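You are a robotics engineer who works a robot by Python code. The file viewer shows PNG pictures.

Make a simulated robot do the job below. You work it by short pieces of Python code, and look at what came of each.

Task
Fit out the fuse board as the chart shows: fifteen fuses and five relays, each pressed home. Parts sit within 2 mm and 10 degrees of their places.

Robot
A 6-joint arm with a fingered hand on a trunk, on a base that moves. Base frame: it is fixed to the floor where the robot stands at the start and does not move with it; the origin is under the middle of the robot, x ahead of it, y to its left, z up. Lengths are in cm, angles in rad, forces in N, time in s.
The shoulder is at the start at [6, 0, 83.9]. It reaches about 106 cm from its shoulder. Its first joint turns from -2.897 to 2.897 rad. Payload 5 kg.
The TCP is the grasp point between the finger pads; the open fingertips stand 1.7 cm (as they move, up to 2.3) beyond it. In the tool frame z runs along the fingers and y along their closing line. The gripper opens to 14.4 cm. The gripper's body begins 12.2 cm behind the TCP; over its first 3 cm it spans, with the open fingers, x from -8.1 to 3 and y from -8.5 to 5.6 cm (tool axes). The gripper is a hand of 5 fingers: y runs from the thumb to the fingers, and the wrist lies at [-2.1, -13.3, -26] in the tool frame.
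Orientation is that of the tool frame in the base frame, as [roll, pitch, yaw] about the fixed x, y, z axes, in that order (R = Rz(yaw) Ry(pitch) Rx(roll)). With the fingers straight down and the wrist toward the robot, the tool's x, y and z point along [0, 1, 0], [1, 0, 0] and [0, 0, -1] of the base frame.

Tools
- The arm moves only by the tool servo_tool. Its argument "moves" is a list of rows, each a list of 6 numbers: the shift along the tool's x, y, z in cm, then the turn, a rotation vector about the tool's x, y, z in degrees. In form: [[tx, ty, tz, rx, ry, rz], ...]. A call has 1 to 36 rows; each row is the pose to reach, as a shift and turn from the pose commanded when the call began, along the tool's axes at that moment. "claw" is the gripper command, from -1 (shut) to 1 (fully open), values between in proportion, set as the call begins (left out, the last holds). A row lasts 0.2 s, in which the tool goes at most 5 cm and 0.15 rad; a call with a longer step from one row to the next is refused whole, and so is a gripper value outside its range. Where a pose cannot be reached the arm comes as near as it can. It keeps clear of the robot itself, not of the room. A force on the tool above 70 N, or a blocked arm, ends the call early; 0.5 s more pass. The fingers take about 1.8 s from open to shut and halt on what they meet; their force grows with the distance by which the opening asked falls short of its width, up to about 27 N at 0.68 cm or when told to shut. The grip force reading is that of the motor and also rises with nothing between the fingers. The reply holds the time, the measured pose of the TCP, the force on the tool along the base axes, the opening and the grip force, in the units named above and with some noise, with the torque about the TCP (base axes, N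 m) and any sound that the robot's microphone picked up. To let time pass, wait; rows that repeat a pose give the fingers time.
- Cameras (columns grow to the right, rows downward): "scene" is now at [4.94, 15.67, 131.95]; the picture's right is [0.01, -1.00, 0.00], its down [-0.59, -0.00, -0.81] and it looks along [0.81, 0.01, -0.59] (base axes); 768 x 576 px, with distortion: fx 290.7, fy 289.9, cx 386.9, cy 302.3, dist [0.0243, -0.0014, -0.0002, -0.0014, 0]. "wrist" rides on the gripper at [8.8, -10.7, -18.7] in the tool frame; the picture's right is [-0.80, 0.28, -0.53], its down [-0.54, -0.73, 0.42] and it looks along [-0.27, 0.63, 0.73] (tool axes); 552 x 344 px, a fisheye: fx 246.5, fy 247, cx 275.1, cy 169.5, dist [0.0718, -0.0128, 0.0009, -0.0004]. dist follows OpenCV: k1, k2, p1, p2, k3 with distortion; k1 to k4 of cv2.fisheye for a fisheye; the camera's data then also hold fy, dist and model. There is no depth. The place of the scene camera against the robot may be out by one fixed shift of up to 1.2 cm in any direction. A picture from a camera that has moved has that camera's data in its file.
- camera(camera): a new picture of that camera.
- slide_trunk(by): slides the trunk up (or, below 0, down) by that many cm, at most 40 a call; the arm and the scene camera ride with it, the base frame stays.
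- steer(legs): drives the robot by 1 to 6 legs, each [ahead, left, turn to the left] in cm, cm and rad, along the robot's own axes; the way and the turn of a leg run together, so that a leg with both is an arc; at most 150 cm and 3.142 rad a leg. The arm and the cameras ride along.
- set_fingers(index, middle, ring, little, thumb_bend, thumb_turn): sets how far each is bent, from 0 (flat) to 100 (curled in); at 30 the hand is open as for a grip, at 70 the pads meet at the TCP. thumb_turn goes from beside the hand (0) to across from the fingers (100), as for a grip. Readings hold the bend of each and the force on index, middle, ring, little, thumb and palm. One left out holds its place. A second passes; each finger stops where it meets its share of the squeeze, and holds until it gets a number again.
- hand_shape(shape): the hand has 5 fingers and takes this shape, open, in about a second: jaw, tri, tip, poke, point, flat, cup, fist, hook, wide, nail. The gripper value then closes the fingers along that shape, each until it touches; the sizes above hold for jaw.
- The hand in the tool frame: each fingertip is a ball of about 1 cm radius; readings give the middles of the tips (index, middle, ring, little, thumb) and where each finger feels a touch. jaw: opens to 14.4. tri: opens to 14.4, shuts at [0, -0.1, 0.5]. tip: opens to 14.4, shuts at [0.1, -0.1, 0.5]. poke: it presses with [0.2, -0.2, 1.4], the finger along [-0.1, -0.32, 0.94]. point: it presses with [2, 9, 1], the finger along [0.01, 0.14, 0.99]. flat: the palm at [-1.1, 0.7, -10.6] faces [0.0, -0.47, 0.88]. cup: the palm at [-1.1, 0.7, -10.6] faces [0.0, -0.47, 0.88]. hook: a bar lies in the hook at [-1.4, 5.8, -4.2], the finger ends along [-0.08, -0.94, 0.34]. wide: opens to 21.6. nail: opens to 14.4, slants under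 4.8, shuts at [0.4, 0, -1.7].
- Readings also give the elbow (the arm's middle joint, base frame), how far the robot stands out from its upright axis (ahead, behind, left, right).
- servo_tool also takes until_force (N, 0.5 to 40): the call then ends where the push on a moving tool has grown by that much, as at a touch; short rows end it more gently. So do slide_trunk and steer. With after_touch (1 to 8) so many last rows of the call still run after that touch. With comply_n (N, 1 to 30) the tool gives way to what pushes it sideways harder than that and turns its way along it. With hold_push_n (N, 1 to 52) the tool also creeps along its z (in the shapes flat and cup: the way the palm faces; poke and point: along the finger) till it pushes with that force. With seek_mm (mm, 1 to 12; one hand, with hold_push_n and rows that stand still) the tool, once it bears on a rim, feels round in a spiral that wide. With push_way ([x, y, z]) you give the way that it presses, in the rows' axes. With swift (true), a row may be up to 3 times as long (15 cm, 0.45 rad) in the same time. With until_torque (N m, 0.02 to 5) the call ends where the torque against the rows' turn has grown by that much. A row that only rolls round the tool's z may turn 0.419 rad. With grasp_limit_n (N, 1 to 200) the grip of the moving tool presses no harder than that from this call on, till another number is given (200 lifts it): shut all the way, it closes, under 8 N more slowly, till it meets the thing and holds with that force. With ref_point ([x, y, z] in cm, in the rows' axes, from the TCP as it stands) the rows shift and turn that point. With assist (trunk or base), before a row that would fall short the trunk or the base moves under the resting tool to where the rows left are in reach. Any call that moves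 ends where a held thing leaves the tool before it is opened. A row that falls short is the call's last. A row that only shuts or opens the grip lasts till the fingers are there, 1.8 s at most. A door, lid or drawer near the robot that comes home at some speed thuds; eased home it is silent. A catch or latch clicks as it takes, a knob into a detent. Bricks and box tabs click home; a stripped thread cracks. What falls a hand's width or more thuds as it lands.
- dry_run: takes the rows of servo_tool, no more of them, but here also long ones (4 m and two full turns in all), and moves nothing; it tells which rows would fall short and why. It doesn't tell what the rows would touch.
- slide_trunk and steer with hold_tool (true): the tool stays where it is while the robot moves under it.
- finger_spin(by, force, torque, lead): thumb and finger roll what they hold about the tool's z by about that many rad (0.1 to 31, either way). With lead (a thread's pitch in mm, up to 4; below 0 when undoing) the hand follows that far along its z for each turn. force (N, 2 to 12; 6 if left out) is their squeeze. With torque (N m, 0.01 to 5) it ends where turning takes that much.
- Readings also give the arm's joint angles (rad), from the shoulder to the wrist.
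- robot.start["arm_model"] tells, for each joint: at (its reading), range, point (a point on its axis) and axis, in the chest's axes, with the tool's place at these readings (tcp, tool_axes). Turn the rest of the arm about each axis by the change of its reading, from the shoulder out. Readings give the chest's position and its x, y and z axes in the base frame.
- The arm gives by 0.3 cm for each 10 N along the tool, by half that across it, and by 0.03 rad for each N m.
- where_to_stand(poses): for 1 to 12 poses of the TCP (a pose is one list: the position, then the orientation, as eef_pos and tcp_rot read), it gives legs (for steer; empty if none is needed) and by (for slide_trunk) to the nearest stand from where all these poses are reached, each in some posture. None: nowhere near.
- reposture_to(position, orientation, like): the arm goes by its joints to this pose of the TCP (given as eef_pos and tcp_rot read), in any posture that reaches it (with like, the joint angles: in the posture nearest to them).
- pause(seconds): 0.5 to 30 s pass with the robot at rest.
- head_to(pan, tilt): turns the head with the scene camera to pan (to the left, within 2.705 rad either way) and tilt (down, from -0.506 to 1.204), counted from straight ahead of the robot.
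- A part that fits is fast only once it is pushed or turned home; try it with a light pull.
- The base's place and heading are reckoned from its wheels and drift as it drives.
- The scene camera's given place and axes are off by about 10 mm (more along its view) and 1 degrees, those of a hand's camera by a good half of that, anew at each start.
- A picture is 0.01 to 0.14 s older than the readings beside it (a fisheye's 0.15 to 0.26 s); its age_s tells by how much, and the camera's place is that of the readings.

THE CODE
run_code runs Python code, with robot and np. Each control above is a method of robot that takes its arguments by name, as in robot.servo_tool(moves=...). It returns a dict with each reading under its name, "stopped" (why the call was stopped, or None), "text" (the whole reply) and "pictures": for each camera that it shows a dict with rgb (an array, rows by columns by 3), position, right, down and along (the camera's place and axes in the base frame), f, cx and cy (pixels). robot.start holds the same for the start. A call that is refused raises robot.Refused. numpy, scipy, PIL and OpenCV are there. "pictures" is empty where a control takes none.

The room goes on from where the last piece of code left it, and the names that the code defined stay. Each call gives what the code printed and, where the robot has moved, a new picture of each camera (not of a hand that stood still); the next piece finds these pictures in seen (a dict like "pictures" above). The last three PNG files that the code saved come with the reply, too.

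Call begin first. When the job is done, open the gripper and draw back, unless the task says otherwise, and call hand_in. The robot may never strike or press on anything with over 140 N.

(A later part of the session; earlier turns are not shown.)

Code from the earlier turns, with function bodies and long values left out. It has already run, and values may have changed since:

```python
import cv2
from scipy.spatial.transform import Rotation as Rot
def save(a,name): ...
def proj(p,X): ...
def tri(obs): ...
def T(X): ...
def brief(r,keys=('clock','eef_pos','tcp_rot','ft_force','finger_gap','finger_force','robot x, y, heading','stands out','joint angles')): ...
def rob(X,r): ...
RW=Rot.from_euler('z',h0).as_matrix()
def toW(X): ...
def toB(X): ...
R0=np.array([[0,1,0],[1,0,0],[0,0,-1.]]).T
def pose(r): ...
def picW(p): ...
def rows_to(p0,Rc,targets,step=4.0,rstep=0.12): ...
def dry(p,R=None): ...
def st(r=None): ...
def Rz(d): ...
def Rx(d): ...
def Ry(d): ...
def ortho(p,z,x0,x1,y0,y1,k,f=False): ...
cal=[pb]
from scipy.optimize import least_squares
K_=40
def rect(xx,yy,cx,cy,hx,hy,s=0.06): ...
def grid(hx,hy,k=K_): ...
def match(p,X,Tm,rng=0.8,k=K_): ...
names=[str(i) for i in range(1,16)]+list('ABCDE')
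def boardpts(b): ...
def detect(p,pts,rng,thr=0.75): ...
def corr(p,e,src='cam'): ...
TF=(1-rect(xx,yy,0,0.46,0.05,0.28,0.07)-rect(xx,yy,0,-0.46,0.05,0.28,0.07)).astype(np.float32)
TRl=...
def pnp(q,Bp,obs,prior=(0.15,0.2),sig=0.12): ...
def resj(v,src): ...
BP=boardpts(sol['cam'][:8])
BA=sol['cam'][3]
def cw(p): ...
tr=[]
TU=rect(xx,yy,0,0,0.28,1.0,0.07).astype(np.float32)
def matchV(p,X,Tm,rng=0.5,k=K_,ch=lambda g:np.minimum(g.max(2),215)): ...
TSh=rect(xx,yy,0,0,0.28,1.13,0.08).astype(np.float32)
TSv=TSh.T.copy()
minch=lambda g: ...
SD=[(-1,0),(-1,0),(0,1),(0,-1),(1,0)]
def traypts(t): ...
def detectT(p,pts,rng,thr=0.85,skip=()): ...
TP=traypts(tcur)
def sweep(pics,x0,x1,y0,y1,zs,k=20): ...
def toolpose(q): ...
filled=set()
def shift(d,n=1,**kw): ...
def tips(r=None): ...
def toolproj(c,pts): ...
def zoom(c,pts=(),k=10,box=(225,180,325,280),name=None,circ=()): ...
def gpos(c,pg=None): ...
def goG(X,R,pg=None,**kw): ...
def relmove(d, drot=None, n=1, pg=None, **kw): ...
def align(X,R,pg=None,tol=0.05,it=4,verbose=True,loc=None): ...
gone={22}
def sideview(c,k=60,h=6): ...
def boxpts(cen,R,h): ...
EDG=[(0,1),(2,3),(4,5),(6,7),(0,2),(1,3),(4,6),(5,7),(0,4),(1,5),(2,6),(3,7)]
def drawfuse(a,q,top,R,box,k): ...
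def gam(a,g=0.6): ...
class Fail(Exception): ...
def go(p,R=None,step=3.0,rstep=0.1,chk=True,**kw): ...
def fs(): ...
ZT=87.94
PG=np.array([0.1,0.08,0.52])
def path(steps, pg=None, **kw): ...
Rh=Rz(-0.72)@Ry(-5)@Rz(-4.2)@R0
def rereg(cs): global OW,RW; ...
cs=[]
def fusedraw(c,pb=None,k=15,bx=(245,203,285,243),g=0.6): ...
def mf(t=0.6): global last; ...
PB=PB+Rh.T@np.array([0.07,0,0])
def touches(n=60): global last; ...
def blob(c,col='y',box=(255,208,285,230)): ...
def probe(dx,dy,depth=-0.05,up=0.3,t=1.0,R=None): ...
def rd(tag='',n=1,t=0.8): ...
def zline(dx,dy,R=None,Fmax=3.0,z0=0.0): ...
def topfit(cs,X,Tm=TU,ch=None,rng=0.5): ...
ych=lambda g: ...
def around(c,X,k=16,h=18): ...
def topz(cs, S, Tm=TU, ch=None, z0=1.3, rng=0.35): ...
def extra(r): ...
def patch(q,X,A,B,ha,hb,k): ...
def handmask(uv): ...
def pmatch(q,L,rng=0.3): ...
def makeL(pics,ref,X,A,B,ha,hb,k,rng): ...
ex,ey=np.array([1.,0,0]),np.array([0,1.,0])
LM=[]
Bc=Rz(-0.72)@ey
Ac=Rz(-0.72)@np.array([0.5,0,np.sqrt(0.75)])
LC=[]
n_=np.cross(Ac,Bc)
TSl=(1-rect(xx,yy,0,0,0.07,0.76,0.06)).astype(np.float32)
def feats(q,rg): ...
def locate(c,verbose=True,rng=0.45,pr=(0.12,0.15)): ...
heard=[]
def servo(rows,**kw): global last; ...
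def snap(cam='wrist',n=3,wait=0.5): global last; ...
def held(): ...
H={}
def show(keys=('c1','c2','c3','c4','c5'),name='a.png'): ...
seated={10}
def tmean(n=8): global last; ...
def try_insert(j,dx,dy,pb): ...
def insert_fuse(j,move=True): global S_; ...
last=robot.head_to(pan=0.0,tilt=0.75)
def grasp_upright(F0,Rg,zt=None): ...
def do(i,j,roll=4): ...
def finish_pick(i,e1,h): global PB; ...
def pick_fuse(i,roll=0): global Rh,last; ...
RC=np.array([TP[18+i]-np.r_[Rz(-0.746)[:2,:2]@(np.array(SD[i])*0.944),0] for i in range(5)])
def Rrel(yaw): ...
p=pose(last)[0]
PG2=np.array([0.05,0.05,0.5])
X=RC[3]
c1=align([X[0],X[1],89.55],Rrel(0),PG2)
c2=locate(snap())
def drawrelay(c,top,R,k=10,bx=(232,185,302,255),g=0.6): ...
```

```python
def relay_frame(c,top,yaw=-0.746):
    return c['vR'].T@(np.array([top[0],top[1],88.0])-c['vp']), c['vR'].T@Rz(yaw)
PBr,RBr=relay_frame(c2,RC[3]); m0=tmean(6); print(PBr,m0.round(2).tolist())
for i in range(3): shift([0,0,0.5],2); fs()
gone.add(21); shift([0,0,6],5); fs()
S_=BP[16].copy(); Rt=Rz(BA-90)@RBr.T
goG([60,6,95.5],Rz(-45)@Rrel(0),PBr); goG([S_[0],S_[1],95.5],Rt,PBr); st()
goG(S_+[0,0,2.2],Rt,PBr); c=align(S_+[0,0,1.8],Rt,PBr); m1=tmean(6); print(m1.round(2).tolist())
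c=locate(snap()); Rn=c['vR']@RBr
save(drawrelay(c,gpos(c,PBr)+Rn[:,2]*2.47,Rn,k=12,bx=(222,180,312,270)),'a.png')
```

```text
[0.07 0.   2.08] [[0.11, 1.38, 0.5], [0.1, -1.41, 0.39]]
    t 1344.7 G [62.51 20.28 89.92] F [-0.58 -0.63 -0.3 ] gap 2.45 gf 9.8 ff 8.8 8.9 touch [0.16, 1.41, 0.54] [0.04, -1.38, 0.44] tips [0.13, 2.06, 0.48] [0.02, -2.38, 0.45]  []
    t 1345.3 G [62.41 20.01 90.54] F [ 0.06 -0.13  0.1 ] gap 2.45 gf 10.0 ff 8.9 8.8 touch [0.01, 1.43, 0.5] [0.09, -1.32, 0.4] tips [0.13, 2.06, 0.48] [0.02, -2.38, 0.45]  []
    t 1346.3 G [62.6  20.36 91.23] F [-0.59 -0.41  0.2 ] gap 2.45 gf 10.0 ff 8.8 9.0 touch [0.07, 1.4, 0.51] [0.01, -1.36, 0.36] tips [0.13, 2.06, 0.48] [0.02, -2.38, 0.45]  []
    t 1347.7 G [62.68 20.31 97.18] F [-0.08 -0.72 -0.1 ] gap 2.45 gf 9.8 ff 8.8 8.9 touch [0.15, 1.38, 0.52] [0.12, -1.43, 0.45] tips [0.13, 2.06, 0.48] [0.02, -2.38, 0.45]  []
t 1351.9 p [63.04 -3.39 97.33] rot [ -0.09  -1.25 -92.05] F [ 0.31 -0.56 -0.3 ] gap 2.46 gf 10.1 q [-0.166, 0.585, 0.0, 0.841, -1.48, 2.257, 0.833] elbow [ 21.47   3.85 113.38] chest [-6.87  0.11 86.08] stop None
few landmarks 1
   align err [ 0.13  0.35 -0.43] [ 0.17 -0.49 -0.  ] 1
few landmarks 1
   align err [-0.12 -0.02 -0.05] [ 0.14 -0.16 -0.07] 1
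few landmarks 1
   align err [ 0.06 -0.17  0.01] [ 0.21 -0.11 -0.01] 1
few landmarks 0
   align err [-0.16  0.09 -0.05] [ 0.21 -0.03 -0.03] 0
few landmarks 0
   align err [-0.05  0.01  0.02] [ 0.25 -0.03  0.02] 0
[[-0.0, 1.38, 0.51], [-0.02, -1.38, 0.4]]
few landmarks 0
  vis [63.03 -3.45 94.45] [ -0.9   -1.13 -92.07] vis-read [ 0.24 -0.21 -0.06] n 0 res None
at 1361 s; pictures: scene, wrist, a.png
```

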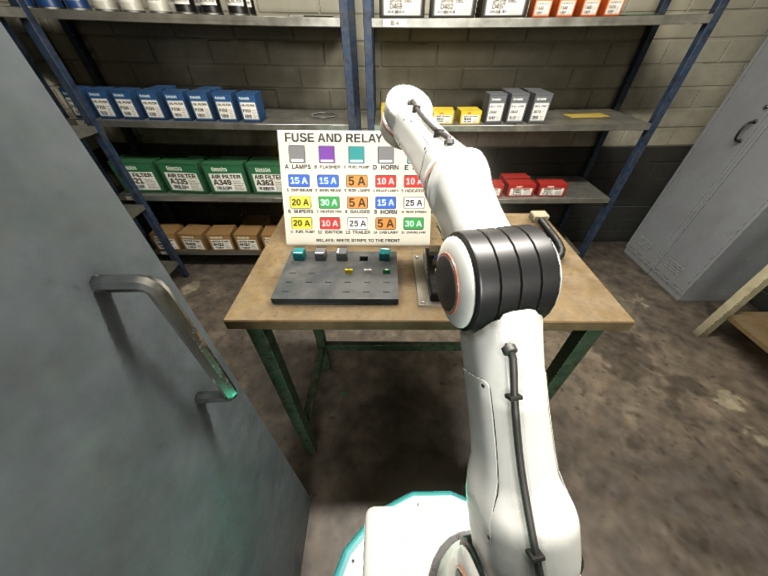

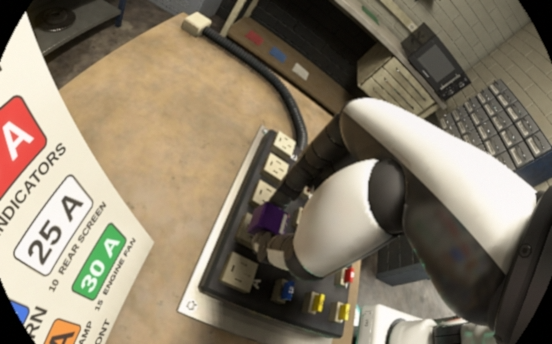

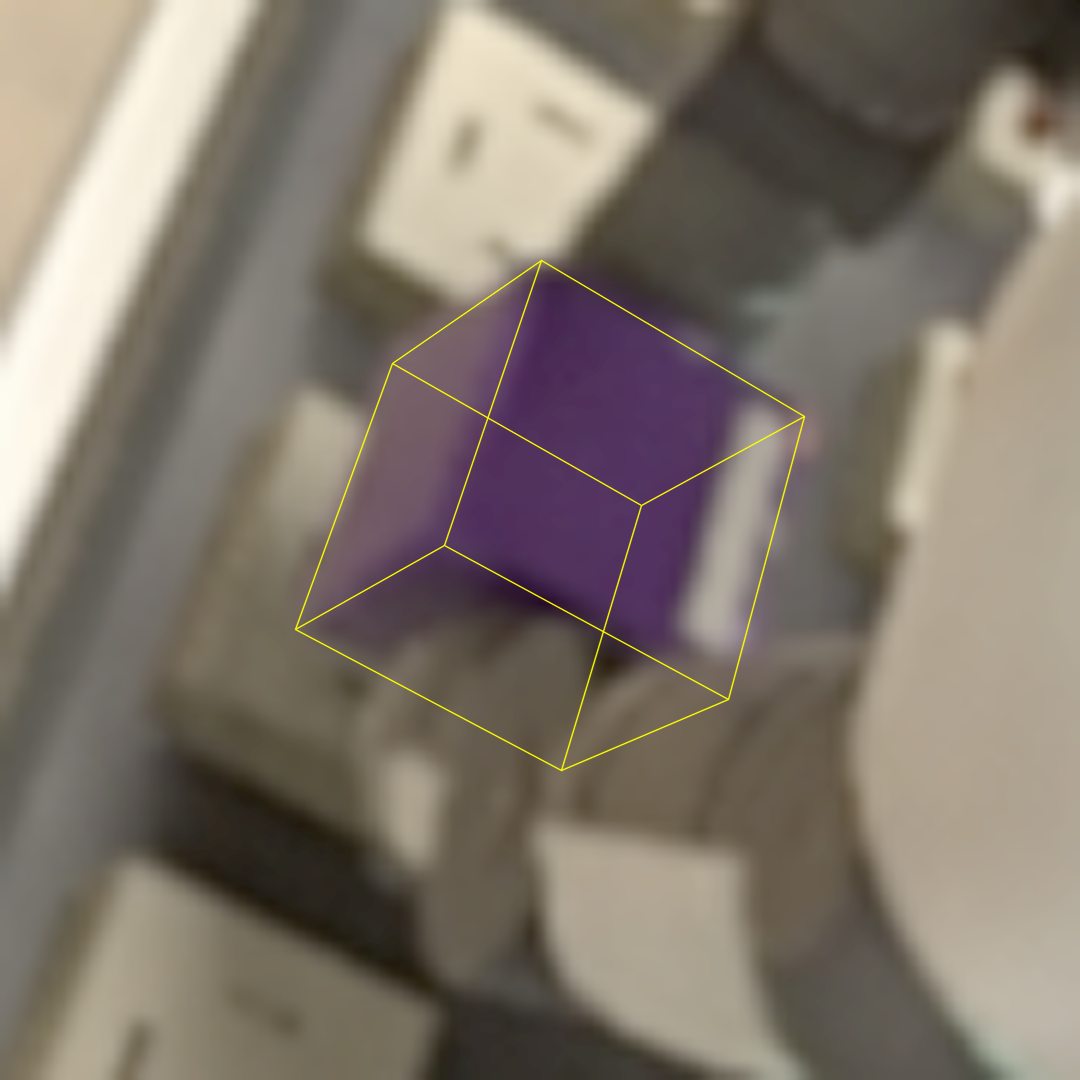

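```python
def feats(q,rg):
    X=[];U=[];Sg=[]
    def add(x,uv,sg): X.append(x);U.append(uv);Sg.append(sg)
    def vis(x,h=0.9): return ((x-q['position'])@q['along'])>3 and not handmask(proj(q,[x+[0,h,0],x-[0,h,0]])).any()
    for i,x in enumerate(TP):
        if not vis(x): continue
        if i in gone:
            if i<18:
                x=np.array([x[0]-0.02,x[1],88.0]); uv,s=match(q,x,TSl,rg)
                if uv is not None and s>0.85: add(x,uv,0.12)
        else:
            uv,s=matchV(q,x,TU,rg) if i<18 else matchV(q,x,TSh if SD[i-18][0] else TSv,rg,ch=minch)
            if uv is not None and s>0.85: add(x,uv,0.25)
    for i,x in enumerate(BP):
        if ((x-q['position'])@q['along'])<3: continue
        if i in filled:
            if i<15 and i in seated and vis(x+[0,0,1.23]):
                uv,s=matchV(q,x+[0.02,0,1.23],TU,rg)
                if uv is not None and s>0.85: add(x+[0.02,0,1.23],uv,0.4)
            continue
        if i<15 and not vis(x): continue
        uv,s=match(q,x,TF if i<15 else TRl,rg)
        if uv is not None and s>0.7: add(x,uv,0.12)
    for L in LM:
        uv,s=pmatch(q,L,rg)
        if uv is not None and s>0.85: add(L[0],uv,0.1)
    for L in LC:
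        uv,s=pmatch(q,L,rg+0.2)
        if uv is not None and s>0.8: add(L[0],uv,0.25)
    return np.array(X),np.array(U),np.array(Sg)[:,None]
q=cw(c)
for i in range(15,20): print(names[i],match(q,BP[i],TRl,0.8),proj(q,BP[i]))
print([(L[0].round(0).tolist(),round(pmatch(q,L,1.0)[1],2)) for L in LC if L[0][1]<14])
a=cv2.resize(c['rgb'],None,fx=3,fy=3,interpolation=cv2.INTER_CUBIC)
for X in list(BP)+[L[0] for L in LC]:
    u=proj(q,X)[0]; cv2.circle(a,(int(u[0]*3+1.5),int(u[1]*3+1.5)),3,(255,0,255),-1)
save(a,'a.png')
```

```text
A (array([240.6 , 271.63]), 0.284186989068985) [[238.96 272.86]]
B (array([251.23, 236.7 ]), 0.1488286256790161) [[253.29 231.48]]
C (array([258.48, 198.13]), 0.15658113360404968) [[265.43 196.42]]
D (array([276.43, 166.52]), 0.8405269384384155) [[275.52 167.31]]
E (array([284.78, 142.67]), 0.7853778600692749) [[283.83 143.31]]
[]
at 1361 s; pictures: a.png
```

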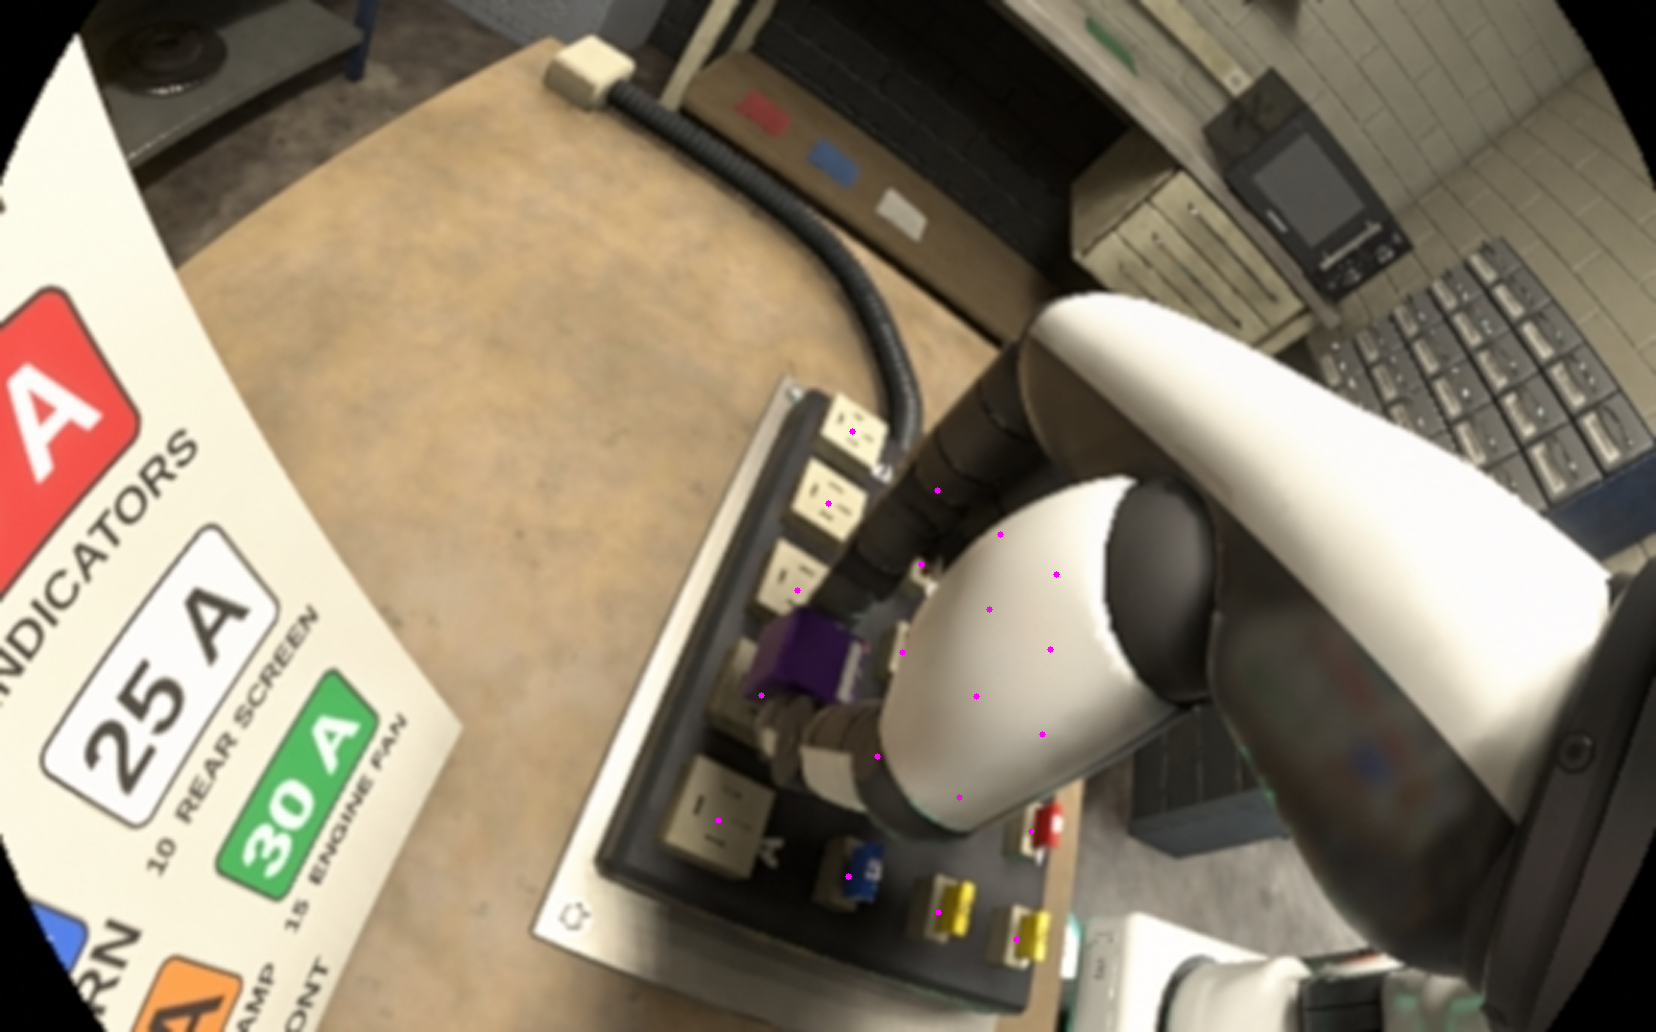

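```python
def match(p,X,Tm,rng=0.8,k=K_):
    hx=Tm.shape[0]/2/k+rng; hy=Tm.shape[1]/2/k+rng
    uv=proj(p,[X+np.array([a*Tm.shape[0]/2/k,b*Tm.shape[1]/2/k,0]) for a in(-1,1) for b in(-1,1)])
    H_,Wd=p['rgb'].shape[:2]
    if uv.min()<6 or uv[:,0].max()>Wd-6 or uv[:,1].max()>H_-6: return None,0
    g=ortho(p,X[2],X[0]-hx,X[0]+hx,X[1]-hy,X[1]+hy,k,f=True).mean(2)
    if Tm is TRl: g=(g/(cv2.morphologyEx(g,cv2.MORPH_CLOSE,np.ones((19,19),np.uint8))+1)).astype(np.float32)
    m=cv2.matchTemplate(g,Tm,cv2.TM_CCOEFF_NORMED); i,j=np.unravel_index(m.argmax(),m.shape)
    if i in(0,m.shape[0]-1) or j in(0,m.shape[1]-1): return None,0
    di=0.5*(m[i-1,j]-m[i+1,j])/(m[i-1,j]-2*m[i,j]+m[i+1,j]); dj=0.5*(m[i,j-1]-m[i,j+1])/(m[i,j-1]-2*m[i,j]+m[i,j+1])
    Y=np.array([X[0]+rng-(i+di)/k,X[1]+rng-(j+dj)/k,X[2]])
    return proj(p,Y)[0],float(m[i,j])
for i in range(15,20): print(names[i],match(q,BP[i],TRl,0.5))
pics=cal+tr[:2]+cs
n0=len(LC)
for s_ in(3.0,5.5,8,10.5,13,16.5):
    for y in (-26.5,-24,-21,-18):
        X=np.array([71.45,32,85.85])+Ac*s_+Bc*y
        o=makeL(pics,tr[0] if y>-22 else cs[1],X,Ac,Bc,1.5,1.6,10,0.4)
        if o and o[2]<0.15 and abs((o[0][0]-[71.45,32,85.85])@n_)<0.12: LC.append(o[0])
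print(len(LC)-n0,np.array([(L[0]-[71.45,32,85.85])@n_ for L in LC[n0:]]))
locate(c); print(gpos(c,PBr)-S_)
X,uv,sg=feats(c['q'],0.2); print(np.c_[X,proj(c['q'],X)-uv])
```

```text
A (array([240.63, 271.62]), 0.8471934199333191)
B (array([251.3 , 228.75]), 0.11465133726596832)
C (array([266.45, 195.4 ]), 0.4705946743488312)
D (array([276.49, 166.54]), 0.8974663019180298)
E (array([284.78, 142.67]), 0.8108505606651306)
8 [-0.12 -0.12 -0.1  -0.11 -0.12 -0.09 -0.11 -0.09]
  vis [63.13 -3.29 94.4 ] [ -0.86  -1.15 -92.13] vis-read [ 0.33 -0.05 -0.11] n 4 res 0.26
[0.14 0.15 1.72]
[[ 53.7    1.33  91.84   0.02  -0.54]
 [ 63.11   1.22  90.61  -0.06   0.04]
 [ 62.94 -12.9   90.61   0.09   0.01]
 [ 62.88 -17.61  90.61  -0.03  -0.01]]
at 1361 s; pictures: none, as the robot has not moved
```

```python
del LC[n0:]
def locate(c,verbose=True,rng=0.5,pr=(0.15,0.15)):
    q0=cw(c); q=q0
    for rg in (rng,0.2):
        X,uv,sg=feats(q,rg)
        if len(X)<3: print('few landmarks',len(X)); q=q0; s=None; break
        def res(e): return np.r_[((proj(corr(q0,e),X)-uv)/sg).ravel(),e[:3]/pr[0],e[3:]/pr[1]]
        s=least_squares(res,np.zeros(6),loss='soft_l1',f_scale=2); s=least_squares(res,s.x,loss='cauchy',f_scale=2); q=corr(q0,s.x)
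    c['q']=q; c['vp'],c['vR']=toolpose(q); c['n']=len(X)
    if verbose: print('  vis',c['vp'],np.degrees(Rot.from_matrix(c['vR']@R0.T).as_rotvec()),'vis-read',c['vp']-c['tp'],'n',c['n'],'res',None if s is None else np.median(np.abs(s.fun[:-6])).round(2))
    return c
servo([[0]*6]*2,grasp_limit_n=15); m1=tmean(8); pb=PBr+(m1.mean(0)-m0.mean(0)); print(m1.round(2).tolist(),pb)
c=align(S_+[0,0,1.5],Rt,pb,tol=0.05)
ims=[]
for k in range(12):
    shift([0,0,-0.15]); c=locate(snap(n=1),False); F=np.array(last['mean force'])@RW; g=gpos(c,pb)-S_
    print(g,F,c['n'],last['touch'][0],last['touch'][4])
    if F[2]>5 or g[2]<0.3: break
c=locate(snap()); Rn=c['vR']@RBr
save(drawrelay(c,gpos(c,pb)+Rn[:,2]*2.47,Rn,k=10,bx=(222,180,312,270)),'a.png')
```

```text
[[0.1, 1.43, 0.62], [0.08, -1.35, 0.43]] [0.05 0.06 2.15]
   align err [-0.12 -0.1  -0.14] [ 0.25 -0.01  0.08] 4
   align err [-0.02 -0.02 -0.06] [0.19 0.07 0.08] 4
[0.02 0.1  1.39] [-0.28  0.24 -0.17] 4 [0.08, 1.53, 0.57] [0.14, -1.3, 0.39]
[0.01 0.04 1.16] [ 0.37  0.04 -0.47] 4 [0.17, 1.46, 0.67] [0.09, -1.27, 0.35]
[0.01 0.08 1.08] [-0.15  0.27  1.5 ] 4 [0.14, 1.54, 0.59] [0.17, -1.23, 0.44]
[0.01 0.03 0.9 ] [-0.38 -1.37  0.64] 4 [0.12, 1.58, 0.62] [0.06, -1.33, 0.33]
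[0.   0.06 0.87] [ 0.01 -1.85  1.96] 4 [0.02, 1.51, 0.6] [0.07, -1.36, 0.41]
[-0.    0.02  0.75] [-0.28 -1.16  3.53] 4 [0.09, 1.47, 0.53] [0.01, -1.31, 0.39]
[0.09 0.02 0.7 ] [-0.88 -1.63  5.19] 5 [0.09, 1.45, 0.61] [0.08, -1.34, 0.41]
  vis [63.1  -3.35 93.49] [ -0.78  -1.21 -92.15] vis-read [ 0.25 -0.   -0.1 ] n 4 res 0.31
at 1375 s; pictures: scene, wrist, a.png
```

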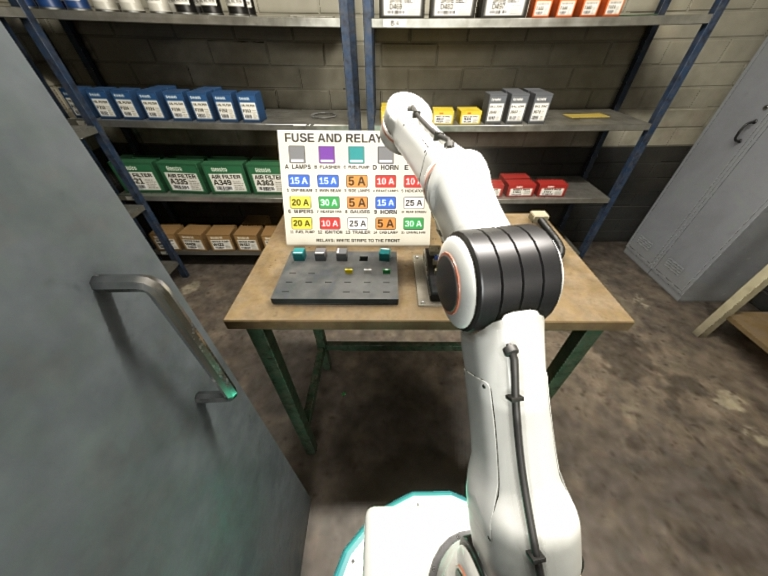

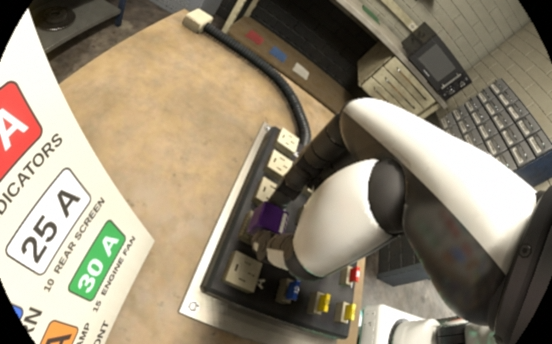

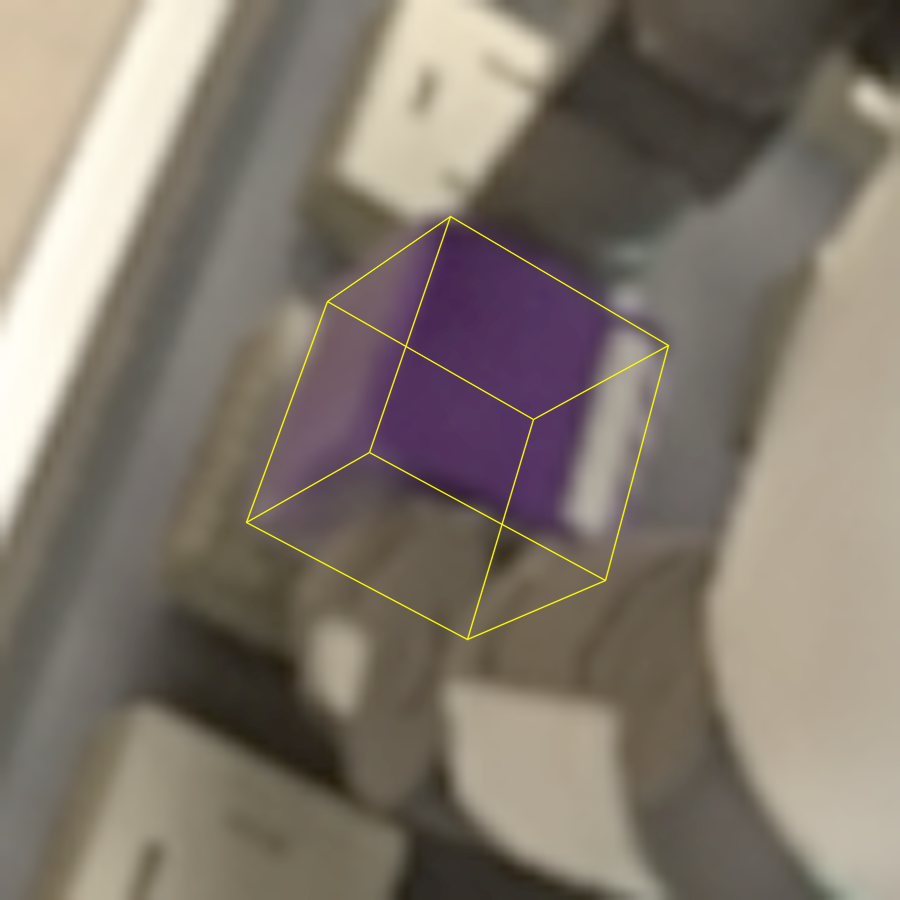

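```python
def push_relay(j,pb,Fmax=30):
    n0=len(heard); log=[]
    c=locate(snap(n=1),False); F=np.array(last['mean force'])@RW
    for k in range(20):
        d=np.r_[np.clip(F[:2]*0.025,-0.06,0.06),-0.22]; shift(d)
        c=locate(snap(n=1),False); F=np.array(last['mean force'])@RW; g=gpos(c,pb)-S_
        log.append('(%.2f %.2f %.2f | %.1f %.1f %.1f)'%(*g,*F))
        if len(heard)>n0 or F[2]>Fmax or (F[2]>9 and g[2]>0.75): break
    print('  ',' '.join(log)); snapd=len(heard)>n0; H['c5']=c
    if g[2]>0.6: raise Fail('relay not entering')
    if snapd: shift([0,0,-0.15]); F=mf(0.5)
    shift([0,0,0.045*F[2]],2)
    for k in range(10):
        F=mf(0.5)
        if F[2]<-1.5: break
        shift([0,0,0.12])
    c=locate(snap(n=1),False); g=gpos(c,pb)-S_; print('   pull',g,F)
    if F[2]>-1.2 or g[2]>0.6: raise Fail('not held by the socket')
    shift([0,0,-0.12]); servo([[0]*6]*3,claw=-0.5); filled.add(j); fs()
    if snapd: seated.add(j)
    shift([0,0,5],4); print('socket',names[j],'snap' if snapd else 'NO SNAP'); return snapd
servo([[0]*6]*2,grasp_limit_n=18)
push_relay(16,pb)
```

```text
HEARD snap
   (-0.02 0.01 0.53 | -0.5 -0.2 6.3) (0.02 -0.01 0.45 | -0.4 0.8 10.1) (-0.01 0.02 0.41 | 0.0 0.0 11.0) (-0.01 0.03 0.35 | -0.1 -0.3 14.3) (0.03 -0.00 0.25 | -0.6 1.3 17.3) (-0.01 -0.01 -0.17 | -0.1 -0.5 15.2)
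   pull [-0.04  0.03 -0.03] [ 1.18 -2.33 -2.36]
    t 1389.1 G [62.79 -3.38 92.28] F [ 0.31 -0.61 -0.48] gap 4.0 gf 0.1 ff 0.0 0.0 touch None None tips [0.1, 2.86, 0.51] [0.06, -2.85, 0.44]  []
socket B snap
at 1390 s; pictures: scene, wrist
```

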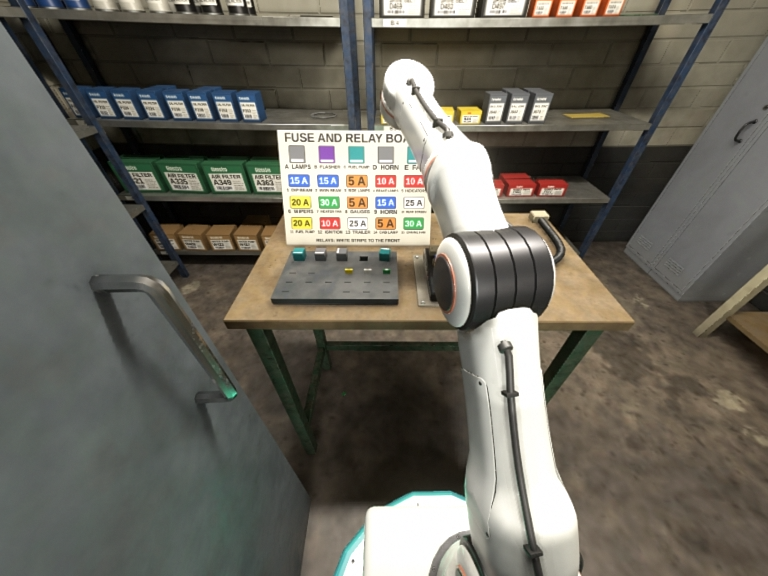

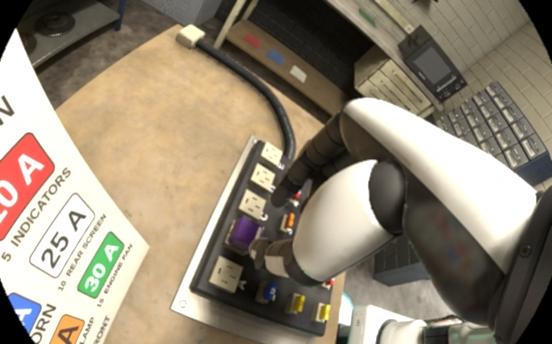

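```python
goG([60,0,99],Rrel(-45),PG2); goG([60,4,98],Rrel(0),PG2)
last=robot.slide_trunk(by=10,hold_tool=True); st()
vs=[]
for X,R in (([60,4,96],Rrel(0)),([68,4,97],Rz(10)@Ry(10)@R0),([60,12,96],Rrel(0)),([56,-2,97],Rrel(-20))):
    goG(X,R,PG2); vs.append(locate(snap()))
save(np.vstack([np.hstack([ortho(c['q'],90.47,59,66,10,23,36) for c in vs]),np.hstack([around(c,RC[4]-[0,0,1],k=6,h=39) for c in vs])]),'a.png')
```

```text
t 1396.5 p [59.9   3.91 98.47] rot [ 0.27 -1.13 -2.03] F [ 0.33 -1.32 -0.2 ] gap 4.0 gf 0.1 q [-0.047, 0.07, 0.0, 1.763, -0.271, 0.75, -0.068] elbow [  5.36   0.35 131.27] chest [-6.85  0.13 96.07] stop None
  vis [59.9   4.12 96.49] [ 0.24 -1.05 -1.38] vis-read [ 0.06  0.03 -0.09] n 46 res 0.17
  vis [68.23  3.86 97.25] [-0.76 10.16 10.21] vis-read [ 0.04  0.01 -0.17] n 33 res 0.23
  vis [59.78 11.86 96.39] [ 0.03 -0.87 -1.67] vis-read [-0.09 -0.01 -0.1 ] n 55 res 0.28
  vis [56.07 -1.88 97.42] [ -0.08  -1.19 -21.98] vis-read [0.07 0.09 0.03] n 30 res 0.43
at 1403 s; pictures: scene, wrist, a.png
```

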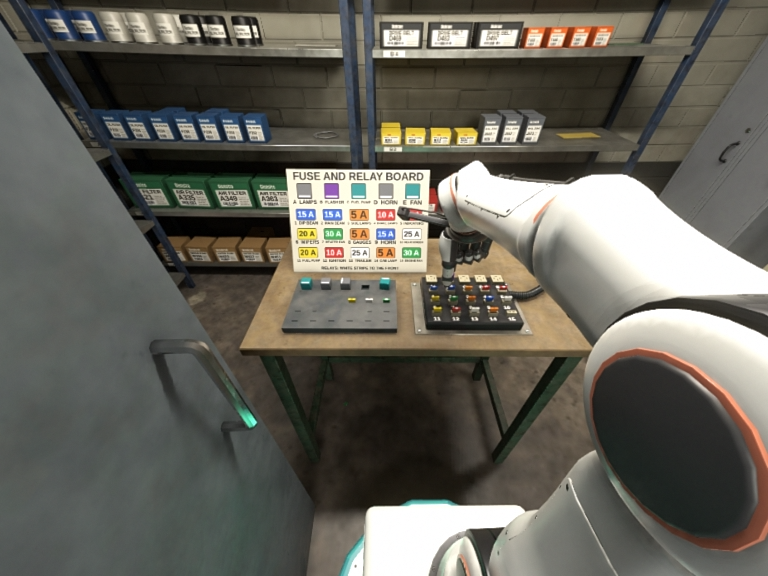

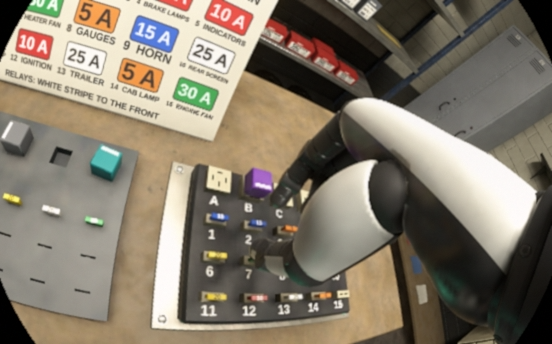

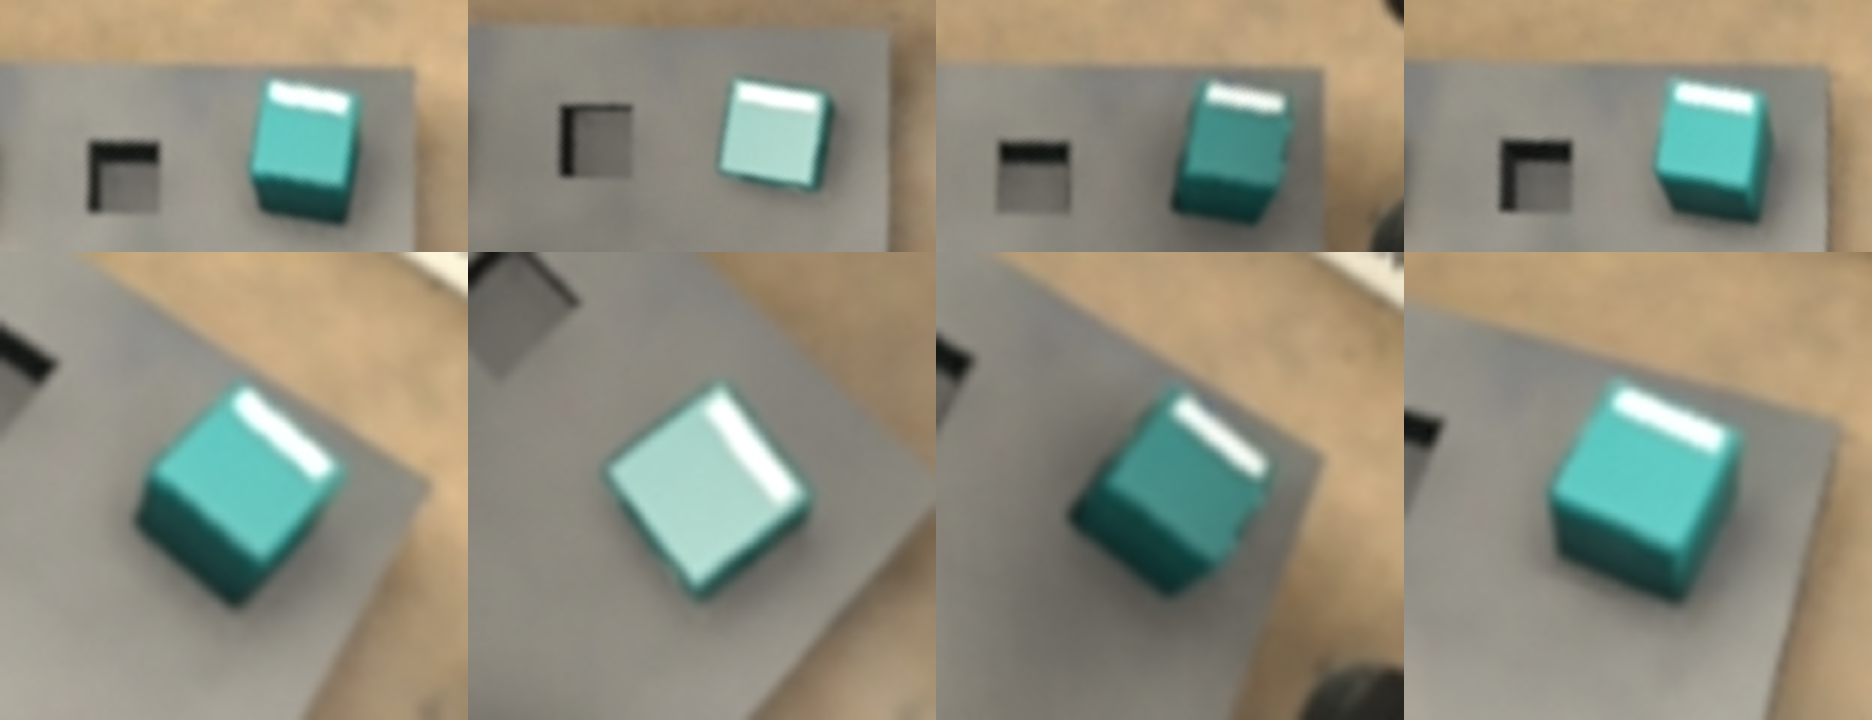

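```python
def stripefit(cs_,X0,a0,z=90.47):
    # stripe whose long way is y turned by a0; returns centre and angle
    out=[]
    for a in np.arange(a0-4,a0+4.1,1.0):
        A_,B_=Rz(a)@ex,Rz(a)@ey; sc=[];Ys=[]
        for c in cs_:
            g=patch(c['q'],X0,A_,B_,0.5+0.5,1.35+0.5,40)[0].min(2)
            m=cv2.matchTemplate(g,TSh,cv2.TM_CCOEFF_NORMED); i,j=np.unravel_index(m.argmax(),m.shape)
            sc.append(m[i,j]); Ys.append(X0+A_*(0.5-i/40)+B_*(0.5-j/40))
        out.append((np.mean(sc),a,np.mean(Ys,0),np.std(Ys,0)))
    out.sort(key=lambda t:-t[0]); return out[0]
o=stripefit(vs,TP[22]+[0.05,-0.3,0],-8); print(o)
a4=o[1]; X4=o[2]-Rz(a4)@ex*0.944; print(X4)
R4t=Rrel(-90+a4+0.72)
print(dry([X4[0],X4[1],93],R4t).split('\n')[0])
goG([58,10,98],Rrel(-50),PG2); goG([X4[0],X4[1],97],R4t,PG2); goG([X4[0],X4[1],92.8],R4t,PG2); st()
c=locate(snap()); X,uv,sg=feats(c['q'],0.2); print(np.c_[X,proj(c['q'],X)-uv])
save(drawrelay(c,X4,Rz(a4),k=10,bx=(215,190,305,280)),'a.png')
```

```text
(np.float32(0.95550627), np.float64(-10.0), array([63.29, 14.41, 90.47]), array([0.02, 0.01, 0.  ]))
[62.36 14.57 90.47]
every row is in reach
t 1407.8 p [62.45 14.69 93.41] rot [  -0.89   -0.73 -101.21] F [0.22 0.02 0.6 ] gap 4.0 gf 0.1 q [-0.421, 0.829, 0.0, 0.78, -1.497, 2.438, 1.162] elbow [ 25.46  11.66 117.05] chest [-6.83  0.15 96.13] stop None
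  vis [62.54 14.72 93.37] [  -0.8    -0.44 -100.88] vis-read [ 0.09  0.02 -0.04] n 10 res 0.24
[[ 48.79  18.96  88.     0.04  -0.01]
 [ 63.11   1.22  90.61   0.35   0.07]
 [ 60.45  -3.5   89.34  -0.12  -0.04]
 [ 72.77  18.    88.37  -0.01   0.01]
 [ 72.84  21.97  88.45  -0.02  -0.12]
 [ 75.02  17.96  92.26  -0.04   0.3 ]
 [ 75.1   21.91  92.36  -0.01  -0.07]
 [ 77.3   17.96  96.17  -0.18  -0.04]
 [ 77.35  21.89  96.25  -0.05   0.01]
 [ 79.49  17.96 100.06   0.14   0.03]]
at 1408 s; pictures: scene, wrist, a.png
```

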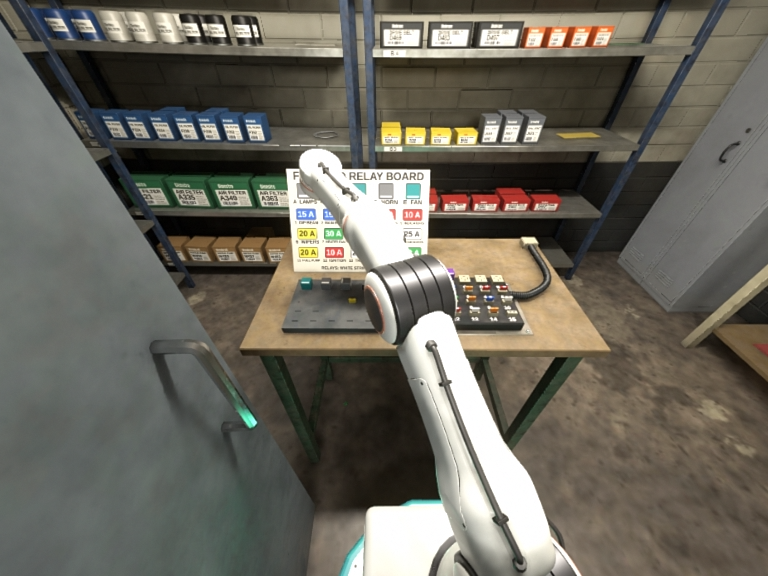

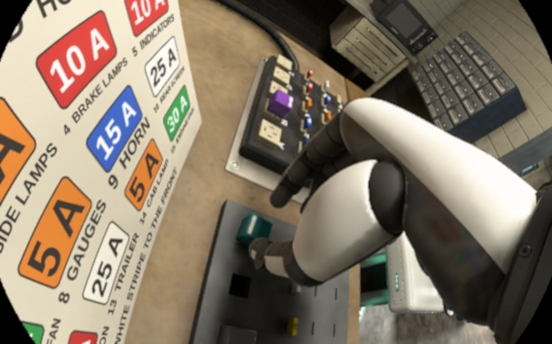

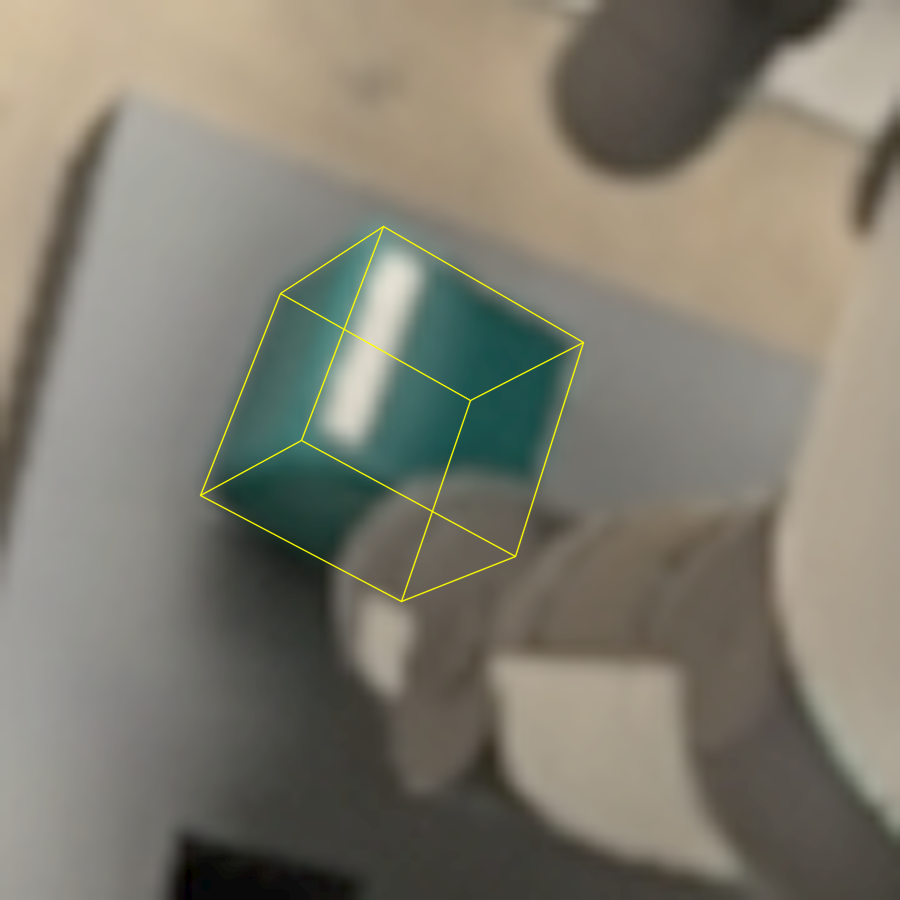

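```python
def pick_relay(i,X,psi,Rt_):
    # X top centre, psi direction of its stripe (deg), Rt_ tool orientation
    global PBr,RBr,m0
    c=align([X[0],X[1],92.5],Rt_,PG2,verbose=False,it=3)
    if not 3.3<last['finger_gap']<4.3: raise Fail('gap')
    r=shift([0,0,-2.9],6,until_force=4)
    if r['stopped']: fs(); raise Fail('early touch')
    c1=align([X[0],X[1],89.6],Rt_,PG2,verbose=False,it=3); H['c1']=c1
    servo([[0]*6]*3,claw=-1,grasp_limit_n=12); fs()
    if not held() or not 2.1<last['finger_gap']<2.9: raise Fail('no grip')
    m0=tmean(8); c2=locate(snap()); H['c2']=c2
    o=stripefit([c2],X+Rz(psi)@ex*0.944,psi); Xm=o[2]-Rz(o[1])@ex*0.944; print('stripe',o[0],o[1],Xm-X,m0.round(2).tolist())
    if o[0]>0.9: X=Xm; psi=(psi+o[1])/2
    PBr,RBr=relay_frame(c2,X,psi+180); print('PBr',PBr)
    H['r1']=drawrelay(c2,X,Rz(psi))
    shift([0,0,1.5],5); gone.add(i); shift([0,0,6],5); fs()
    if not held(): raise Fail('lost')
pick_relay(22,X4,a4+0.5,R4t)
save(H['r1'],'a.png')
S_=BP[19].copy(); Rt=Rz(BA)@RBr.T; print(np.degrees(Rot.from_matrix(Rt@R0.T).as_rotvec()))
goG([59,6,96.5],Rrel(-40),PBr); goG([59,-6,96.5],Rrel(30),PBr); st()
print(dry(np.r_[S_[:2],95.5]-Rt@PBr,Rt).split('\n')[0]); print(dry(S_-Rt@PBr-[0,0,1],Rt).split('\n')[0])
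```

```text
t 1414.3 G [62.25 14.45 89.49] F [0.06 0.03 0.19] gap 2.67 gf 12.2 ff 10.5 10.5 touch [0.09, 1.39, 0.49] [-0.06, -1.35, 0.42] tips [0.06, 2.2, 0.5] [0.06, -2.19, 0.33]  []
  vis [62.28 14.63 90.  ] [  -1.34   -0.95 -100.99] vis-read [ 0.11  0.07 -0.01] n 7 res 0.3
stripe 0.96723956 -7.5 [ 0.06 -0.14  0.  ] [[0.1, 1.41, 0.49], [-0.0, -1.4, 0.41]]
PBr [0.17 0.12 2.  ]
    t 1421.7 G [62.4  14.58 97.11] F [ 0.05 -0.67 -0.7 ] gap 2.67 gf 12.3 ff 10.5 10.5 touch [0.13, 1.41, 0.53] [-0.04, -1.26, 0.45] tips [0.06, 2.2, 0.5] [0.06, -2.19, 0.33]  []
[ 1.   -1.22 86.8 ]
t 1428.0 p [58.92 -6.17 98.42] rot [ 0.11 -0.66 28.17] F [0.09 1.04 0.5 ] gap 2.67 gf 12.3 q [0.291, 0.178, 0.0, 1.632, 0.29, 1.072, -1.335] elbow [  8.72  -2.83 130.02] chest [-6.94  0.09 95.96] stop None
would fall short: row 4 (row 4: the arm is stretched; short by 0.4 cm and 0.035 rad; the last pose is in reach with the trunk moved by 5.0 cm; with assist the robot looks for a place from which the rows are in reach)
every row is in reach
at 1428 s; pictures: scene, wrist, a.png
```

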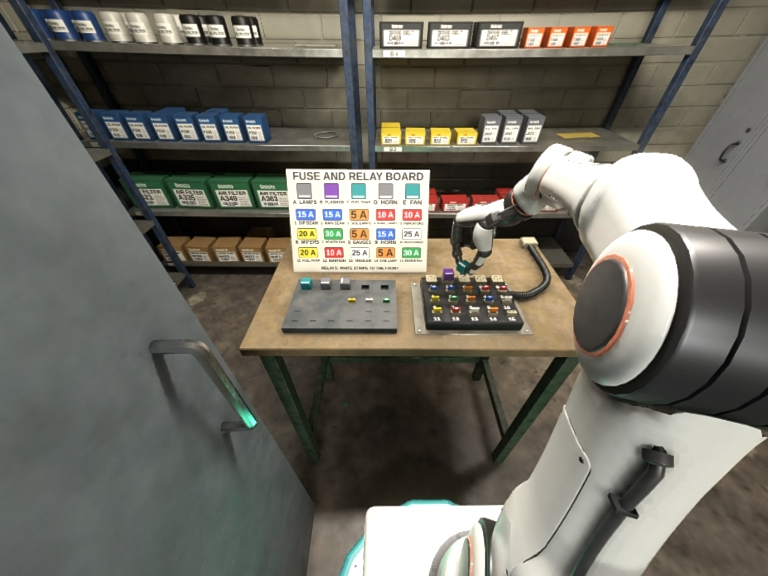

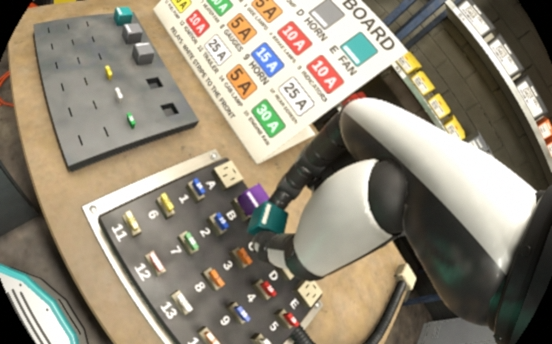

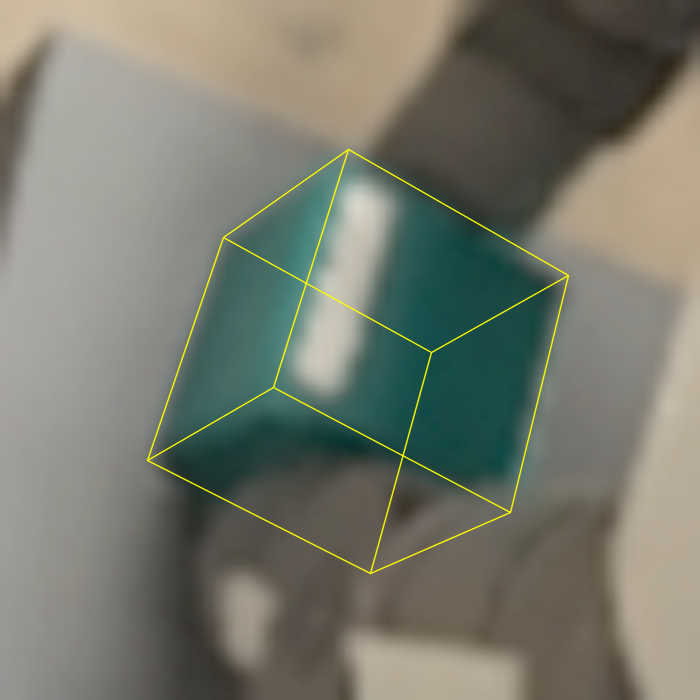

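```python
last=robot.slide_trunk(by=10,hold_tool=True); st()
def insert_relay(j,yaw=None):
    global S_,Rt,pb
    S_=BP[j].copy(); Rt=Rz(BA)@RBr.T
    goG([S_[0],S_[1],95.5],Rt,PBr); goG(S_+[0,0,2.2],Rt,PBr,grasp_limit_n=16); st()
    m1=tmean(8); pb=PBr+(m1.mean(0)-m0.mean(0)); print('  pb',pb)
    c=align(S_+[0,0,1.4],Rt,pb,tol=0.05,verbose=False,it=5); print('  hover',gpos(c,pb)-S_,c['n'])
    Rn=c['vR']@RBr; H['r2']=drawrelay(c,gpos(c,pb)+Rn[:,2]*2.47,Rn)
    if c['n']<3: raise Fail('no fix')
    shift([0,0,-0.3],2,grasp_limit_n=18)
    return push_relay(j,pb)
print(dry(np.r_[S_[:2],97.5]-Rt@PBr,Rt).split('\n')[0])
try: insert_relay(19)
finally: save(H['r2'],'a.png')
```

```text
t 1430.2 p [58.88 -6.17 98.38] rot [ 0.22 -0.64 28.17] F [ 0.22  0.02 -0.6 ] gap 2.67 gf 12.7 q [0.291, 0.251, 0.0, 1.792, 0.485, 0.85, -1.457] elbow [ 10.98  -3.73 139.53] chest [ -6.86  -0.01 106.13] stop None
every row is in reach
t 1433.7 p [ 62.87 -17.72  94.55] rot [ 0.99 -0.86 86.84] F [ 0.13  1.13 -0.5 ] gap 2.41 gf 15.9 q [0.452, 0.963, 0.0, 0.764, -0.094, 2.079, -2.688] elbow [ 27.05 -13.6  123.06] chest [ -6.86  -0.07 106.14] stop None
  pb [0.19 0.23 2.01]
  hover [0.02 0.01 1.41] 44
   (0.03 0.01 1.19 | -0.3 0.4 4.0) (0.03 0.01 1.16 | -1.8 0.3 7.2) (0.03 0.01 1.15 | -2.2 -0.2 9.5)
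Traceback (most recent call last):
  File "code76", line 14, in <module>
    try: insert_relay(19)
         ~~~~~~~~~~~~^^^^
  File "code76", line 12, in insert_relay
    return push_relay(j,pb)
  File "code72", line 11, in push_relay
    if g[2]>0.6: raise Fail('relay not entering')
                 ^^^^^^^^^^^^^^^^^^^^^^^^^^^^^^^^
Fail: relay not entering
at 1445 s; pictures: scene, wrist, a.png
```

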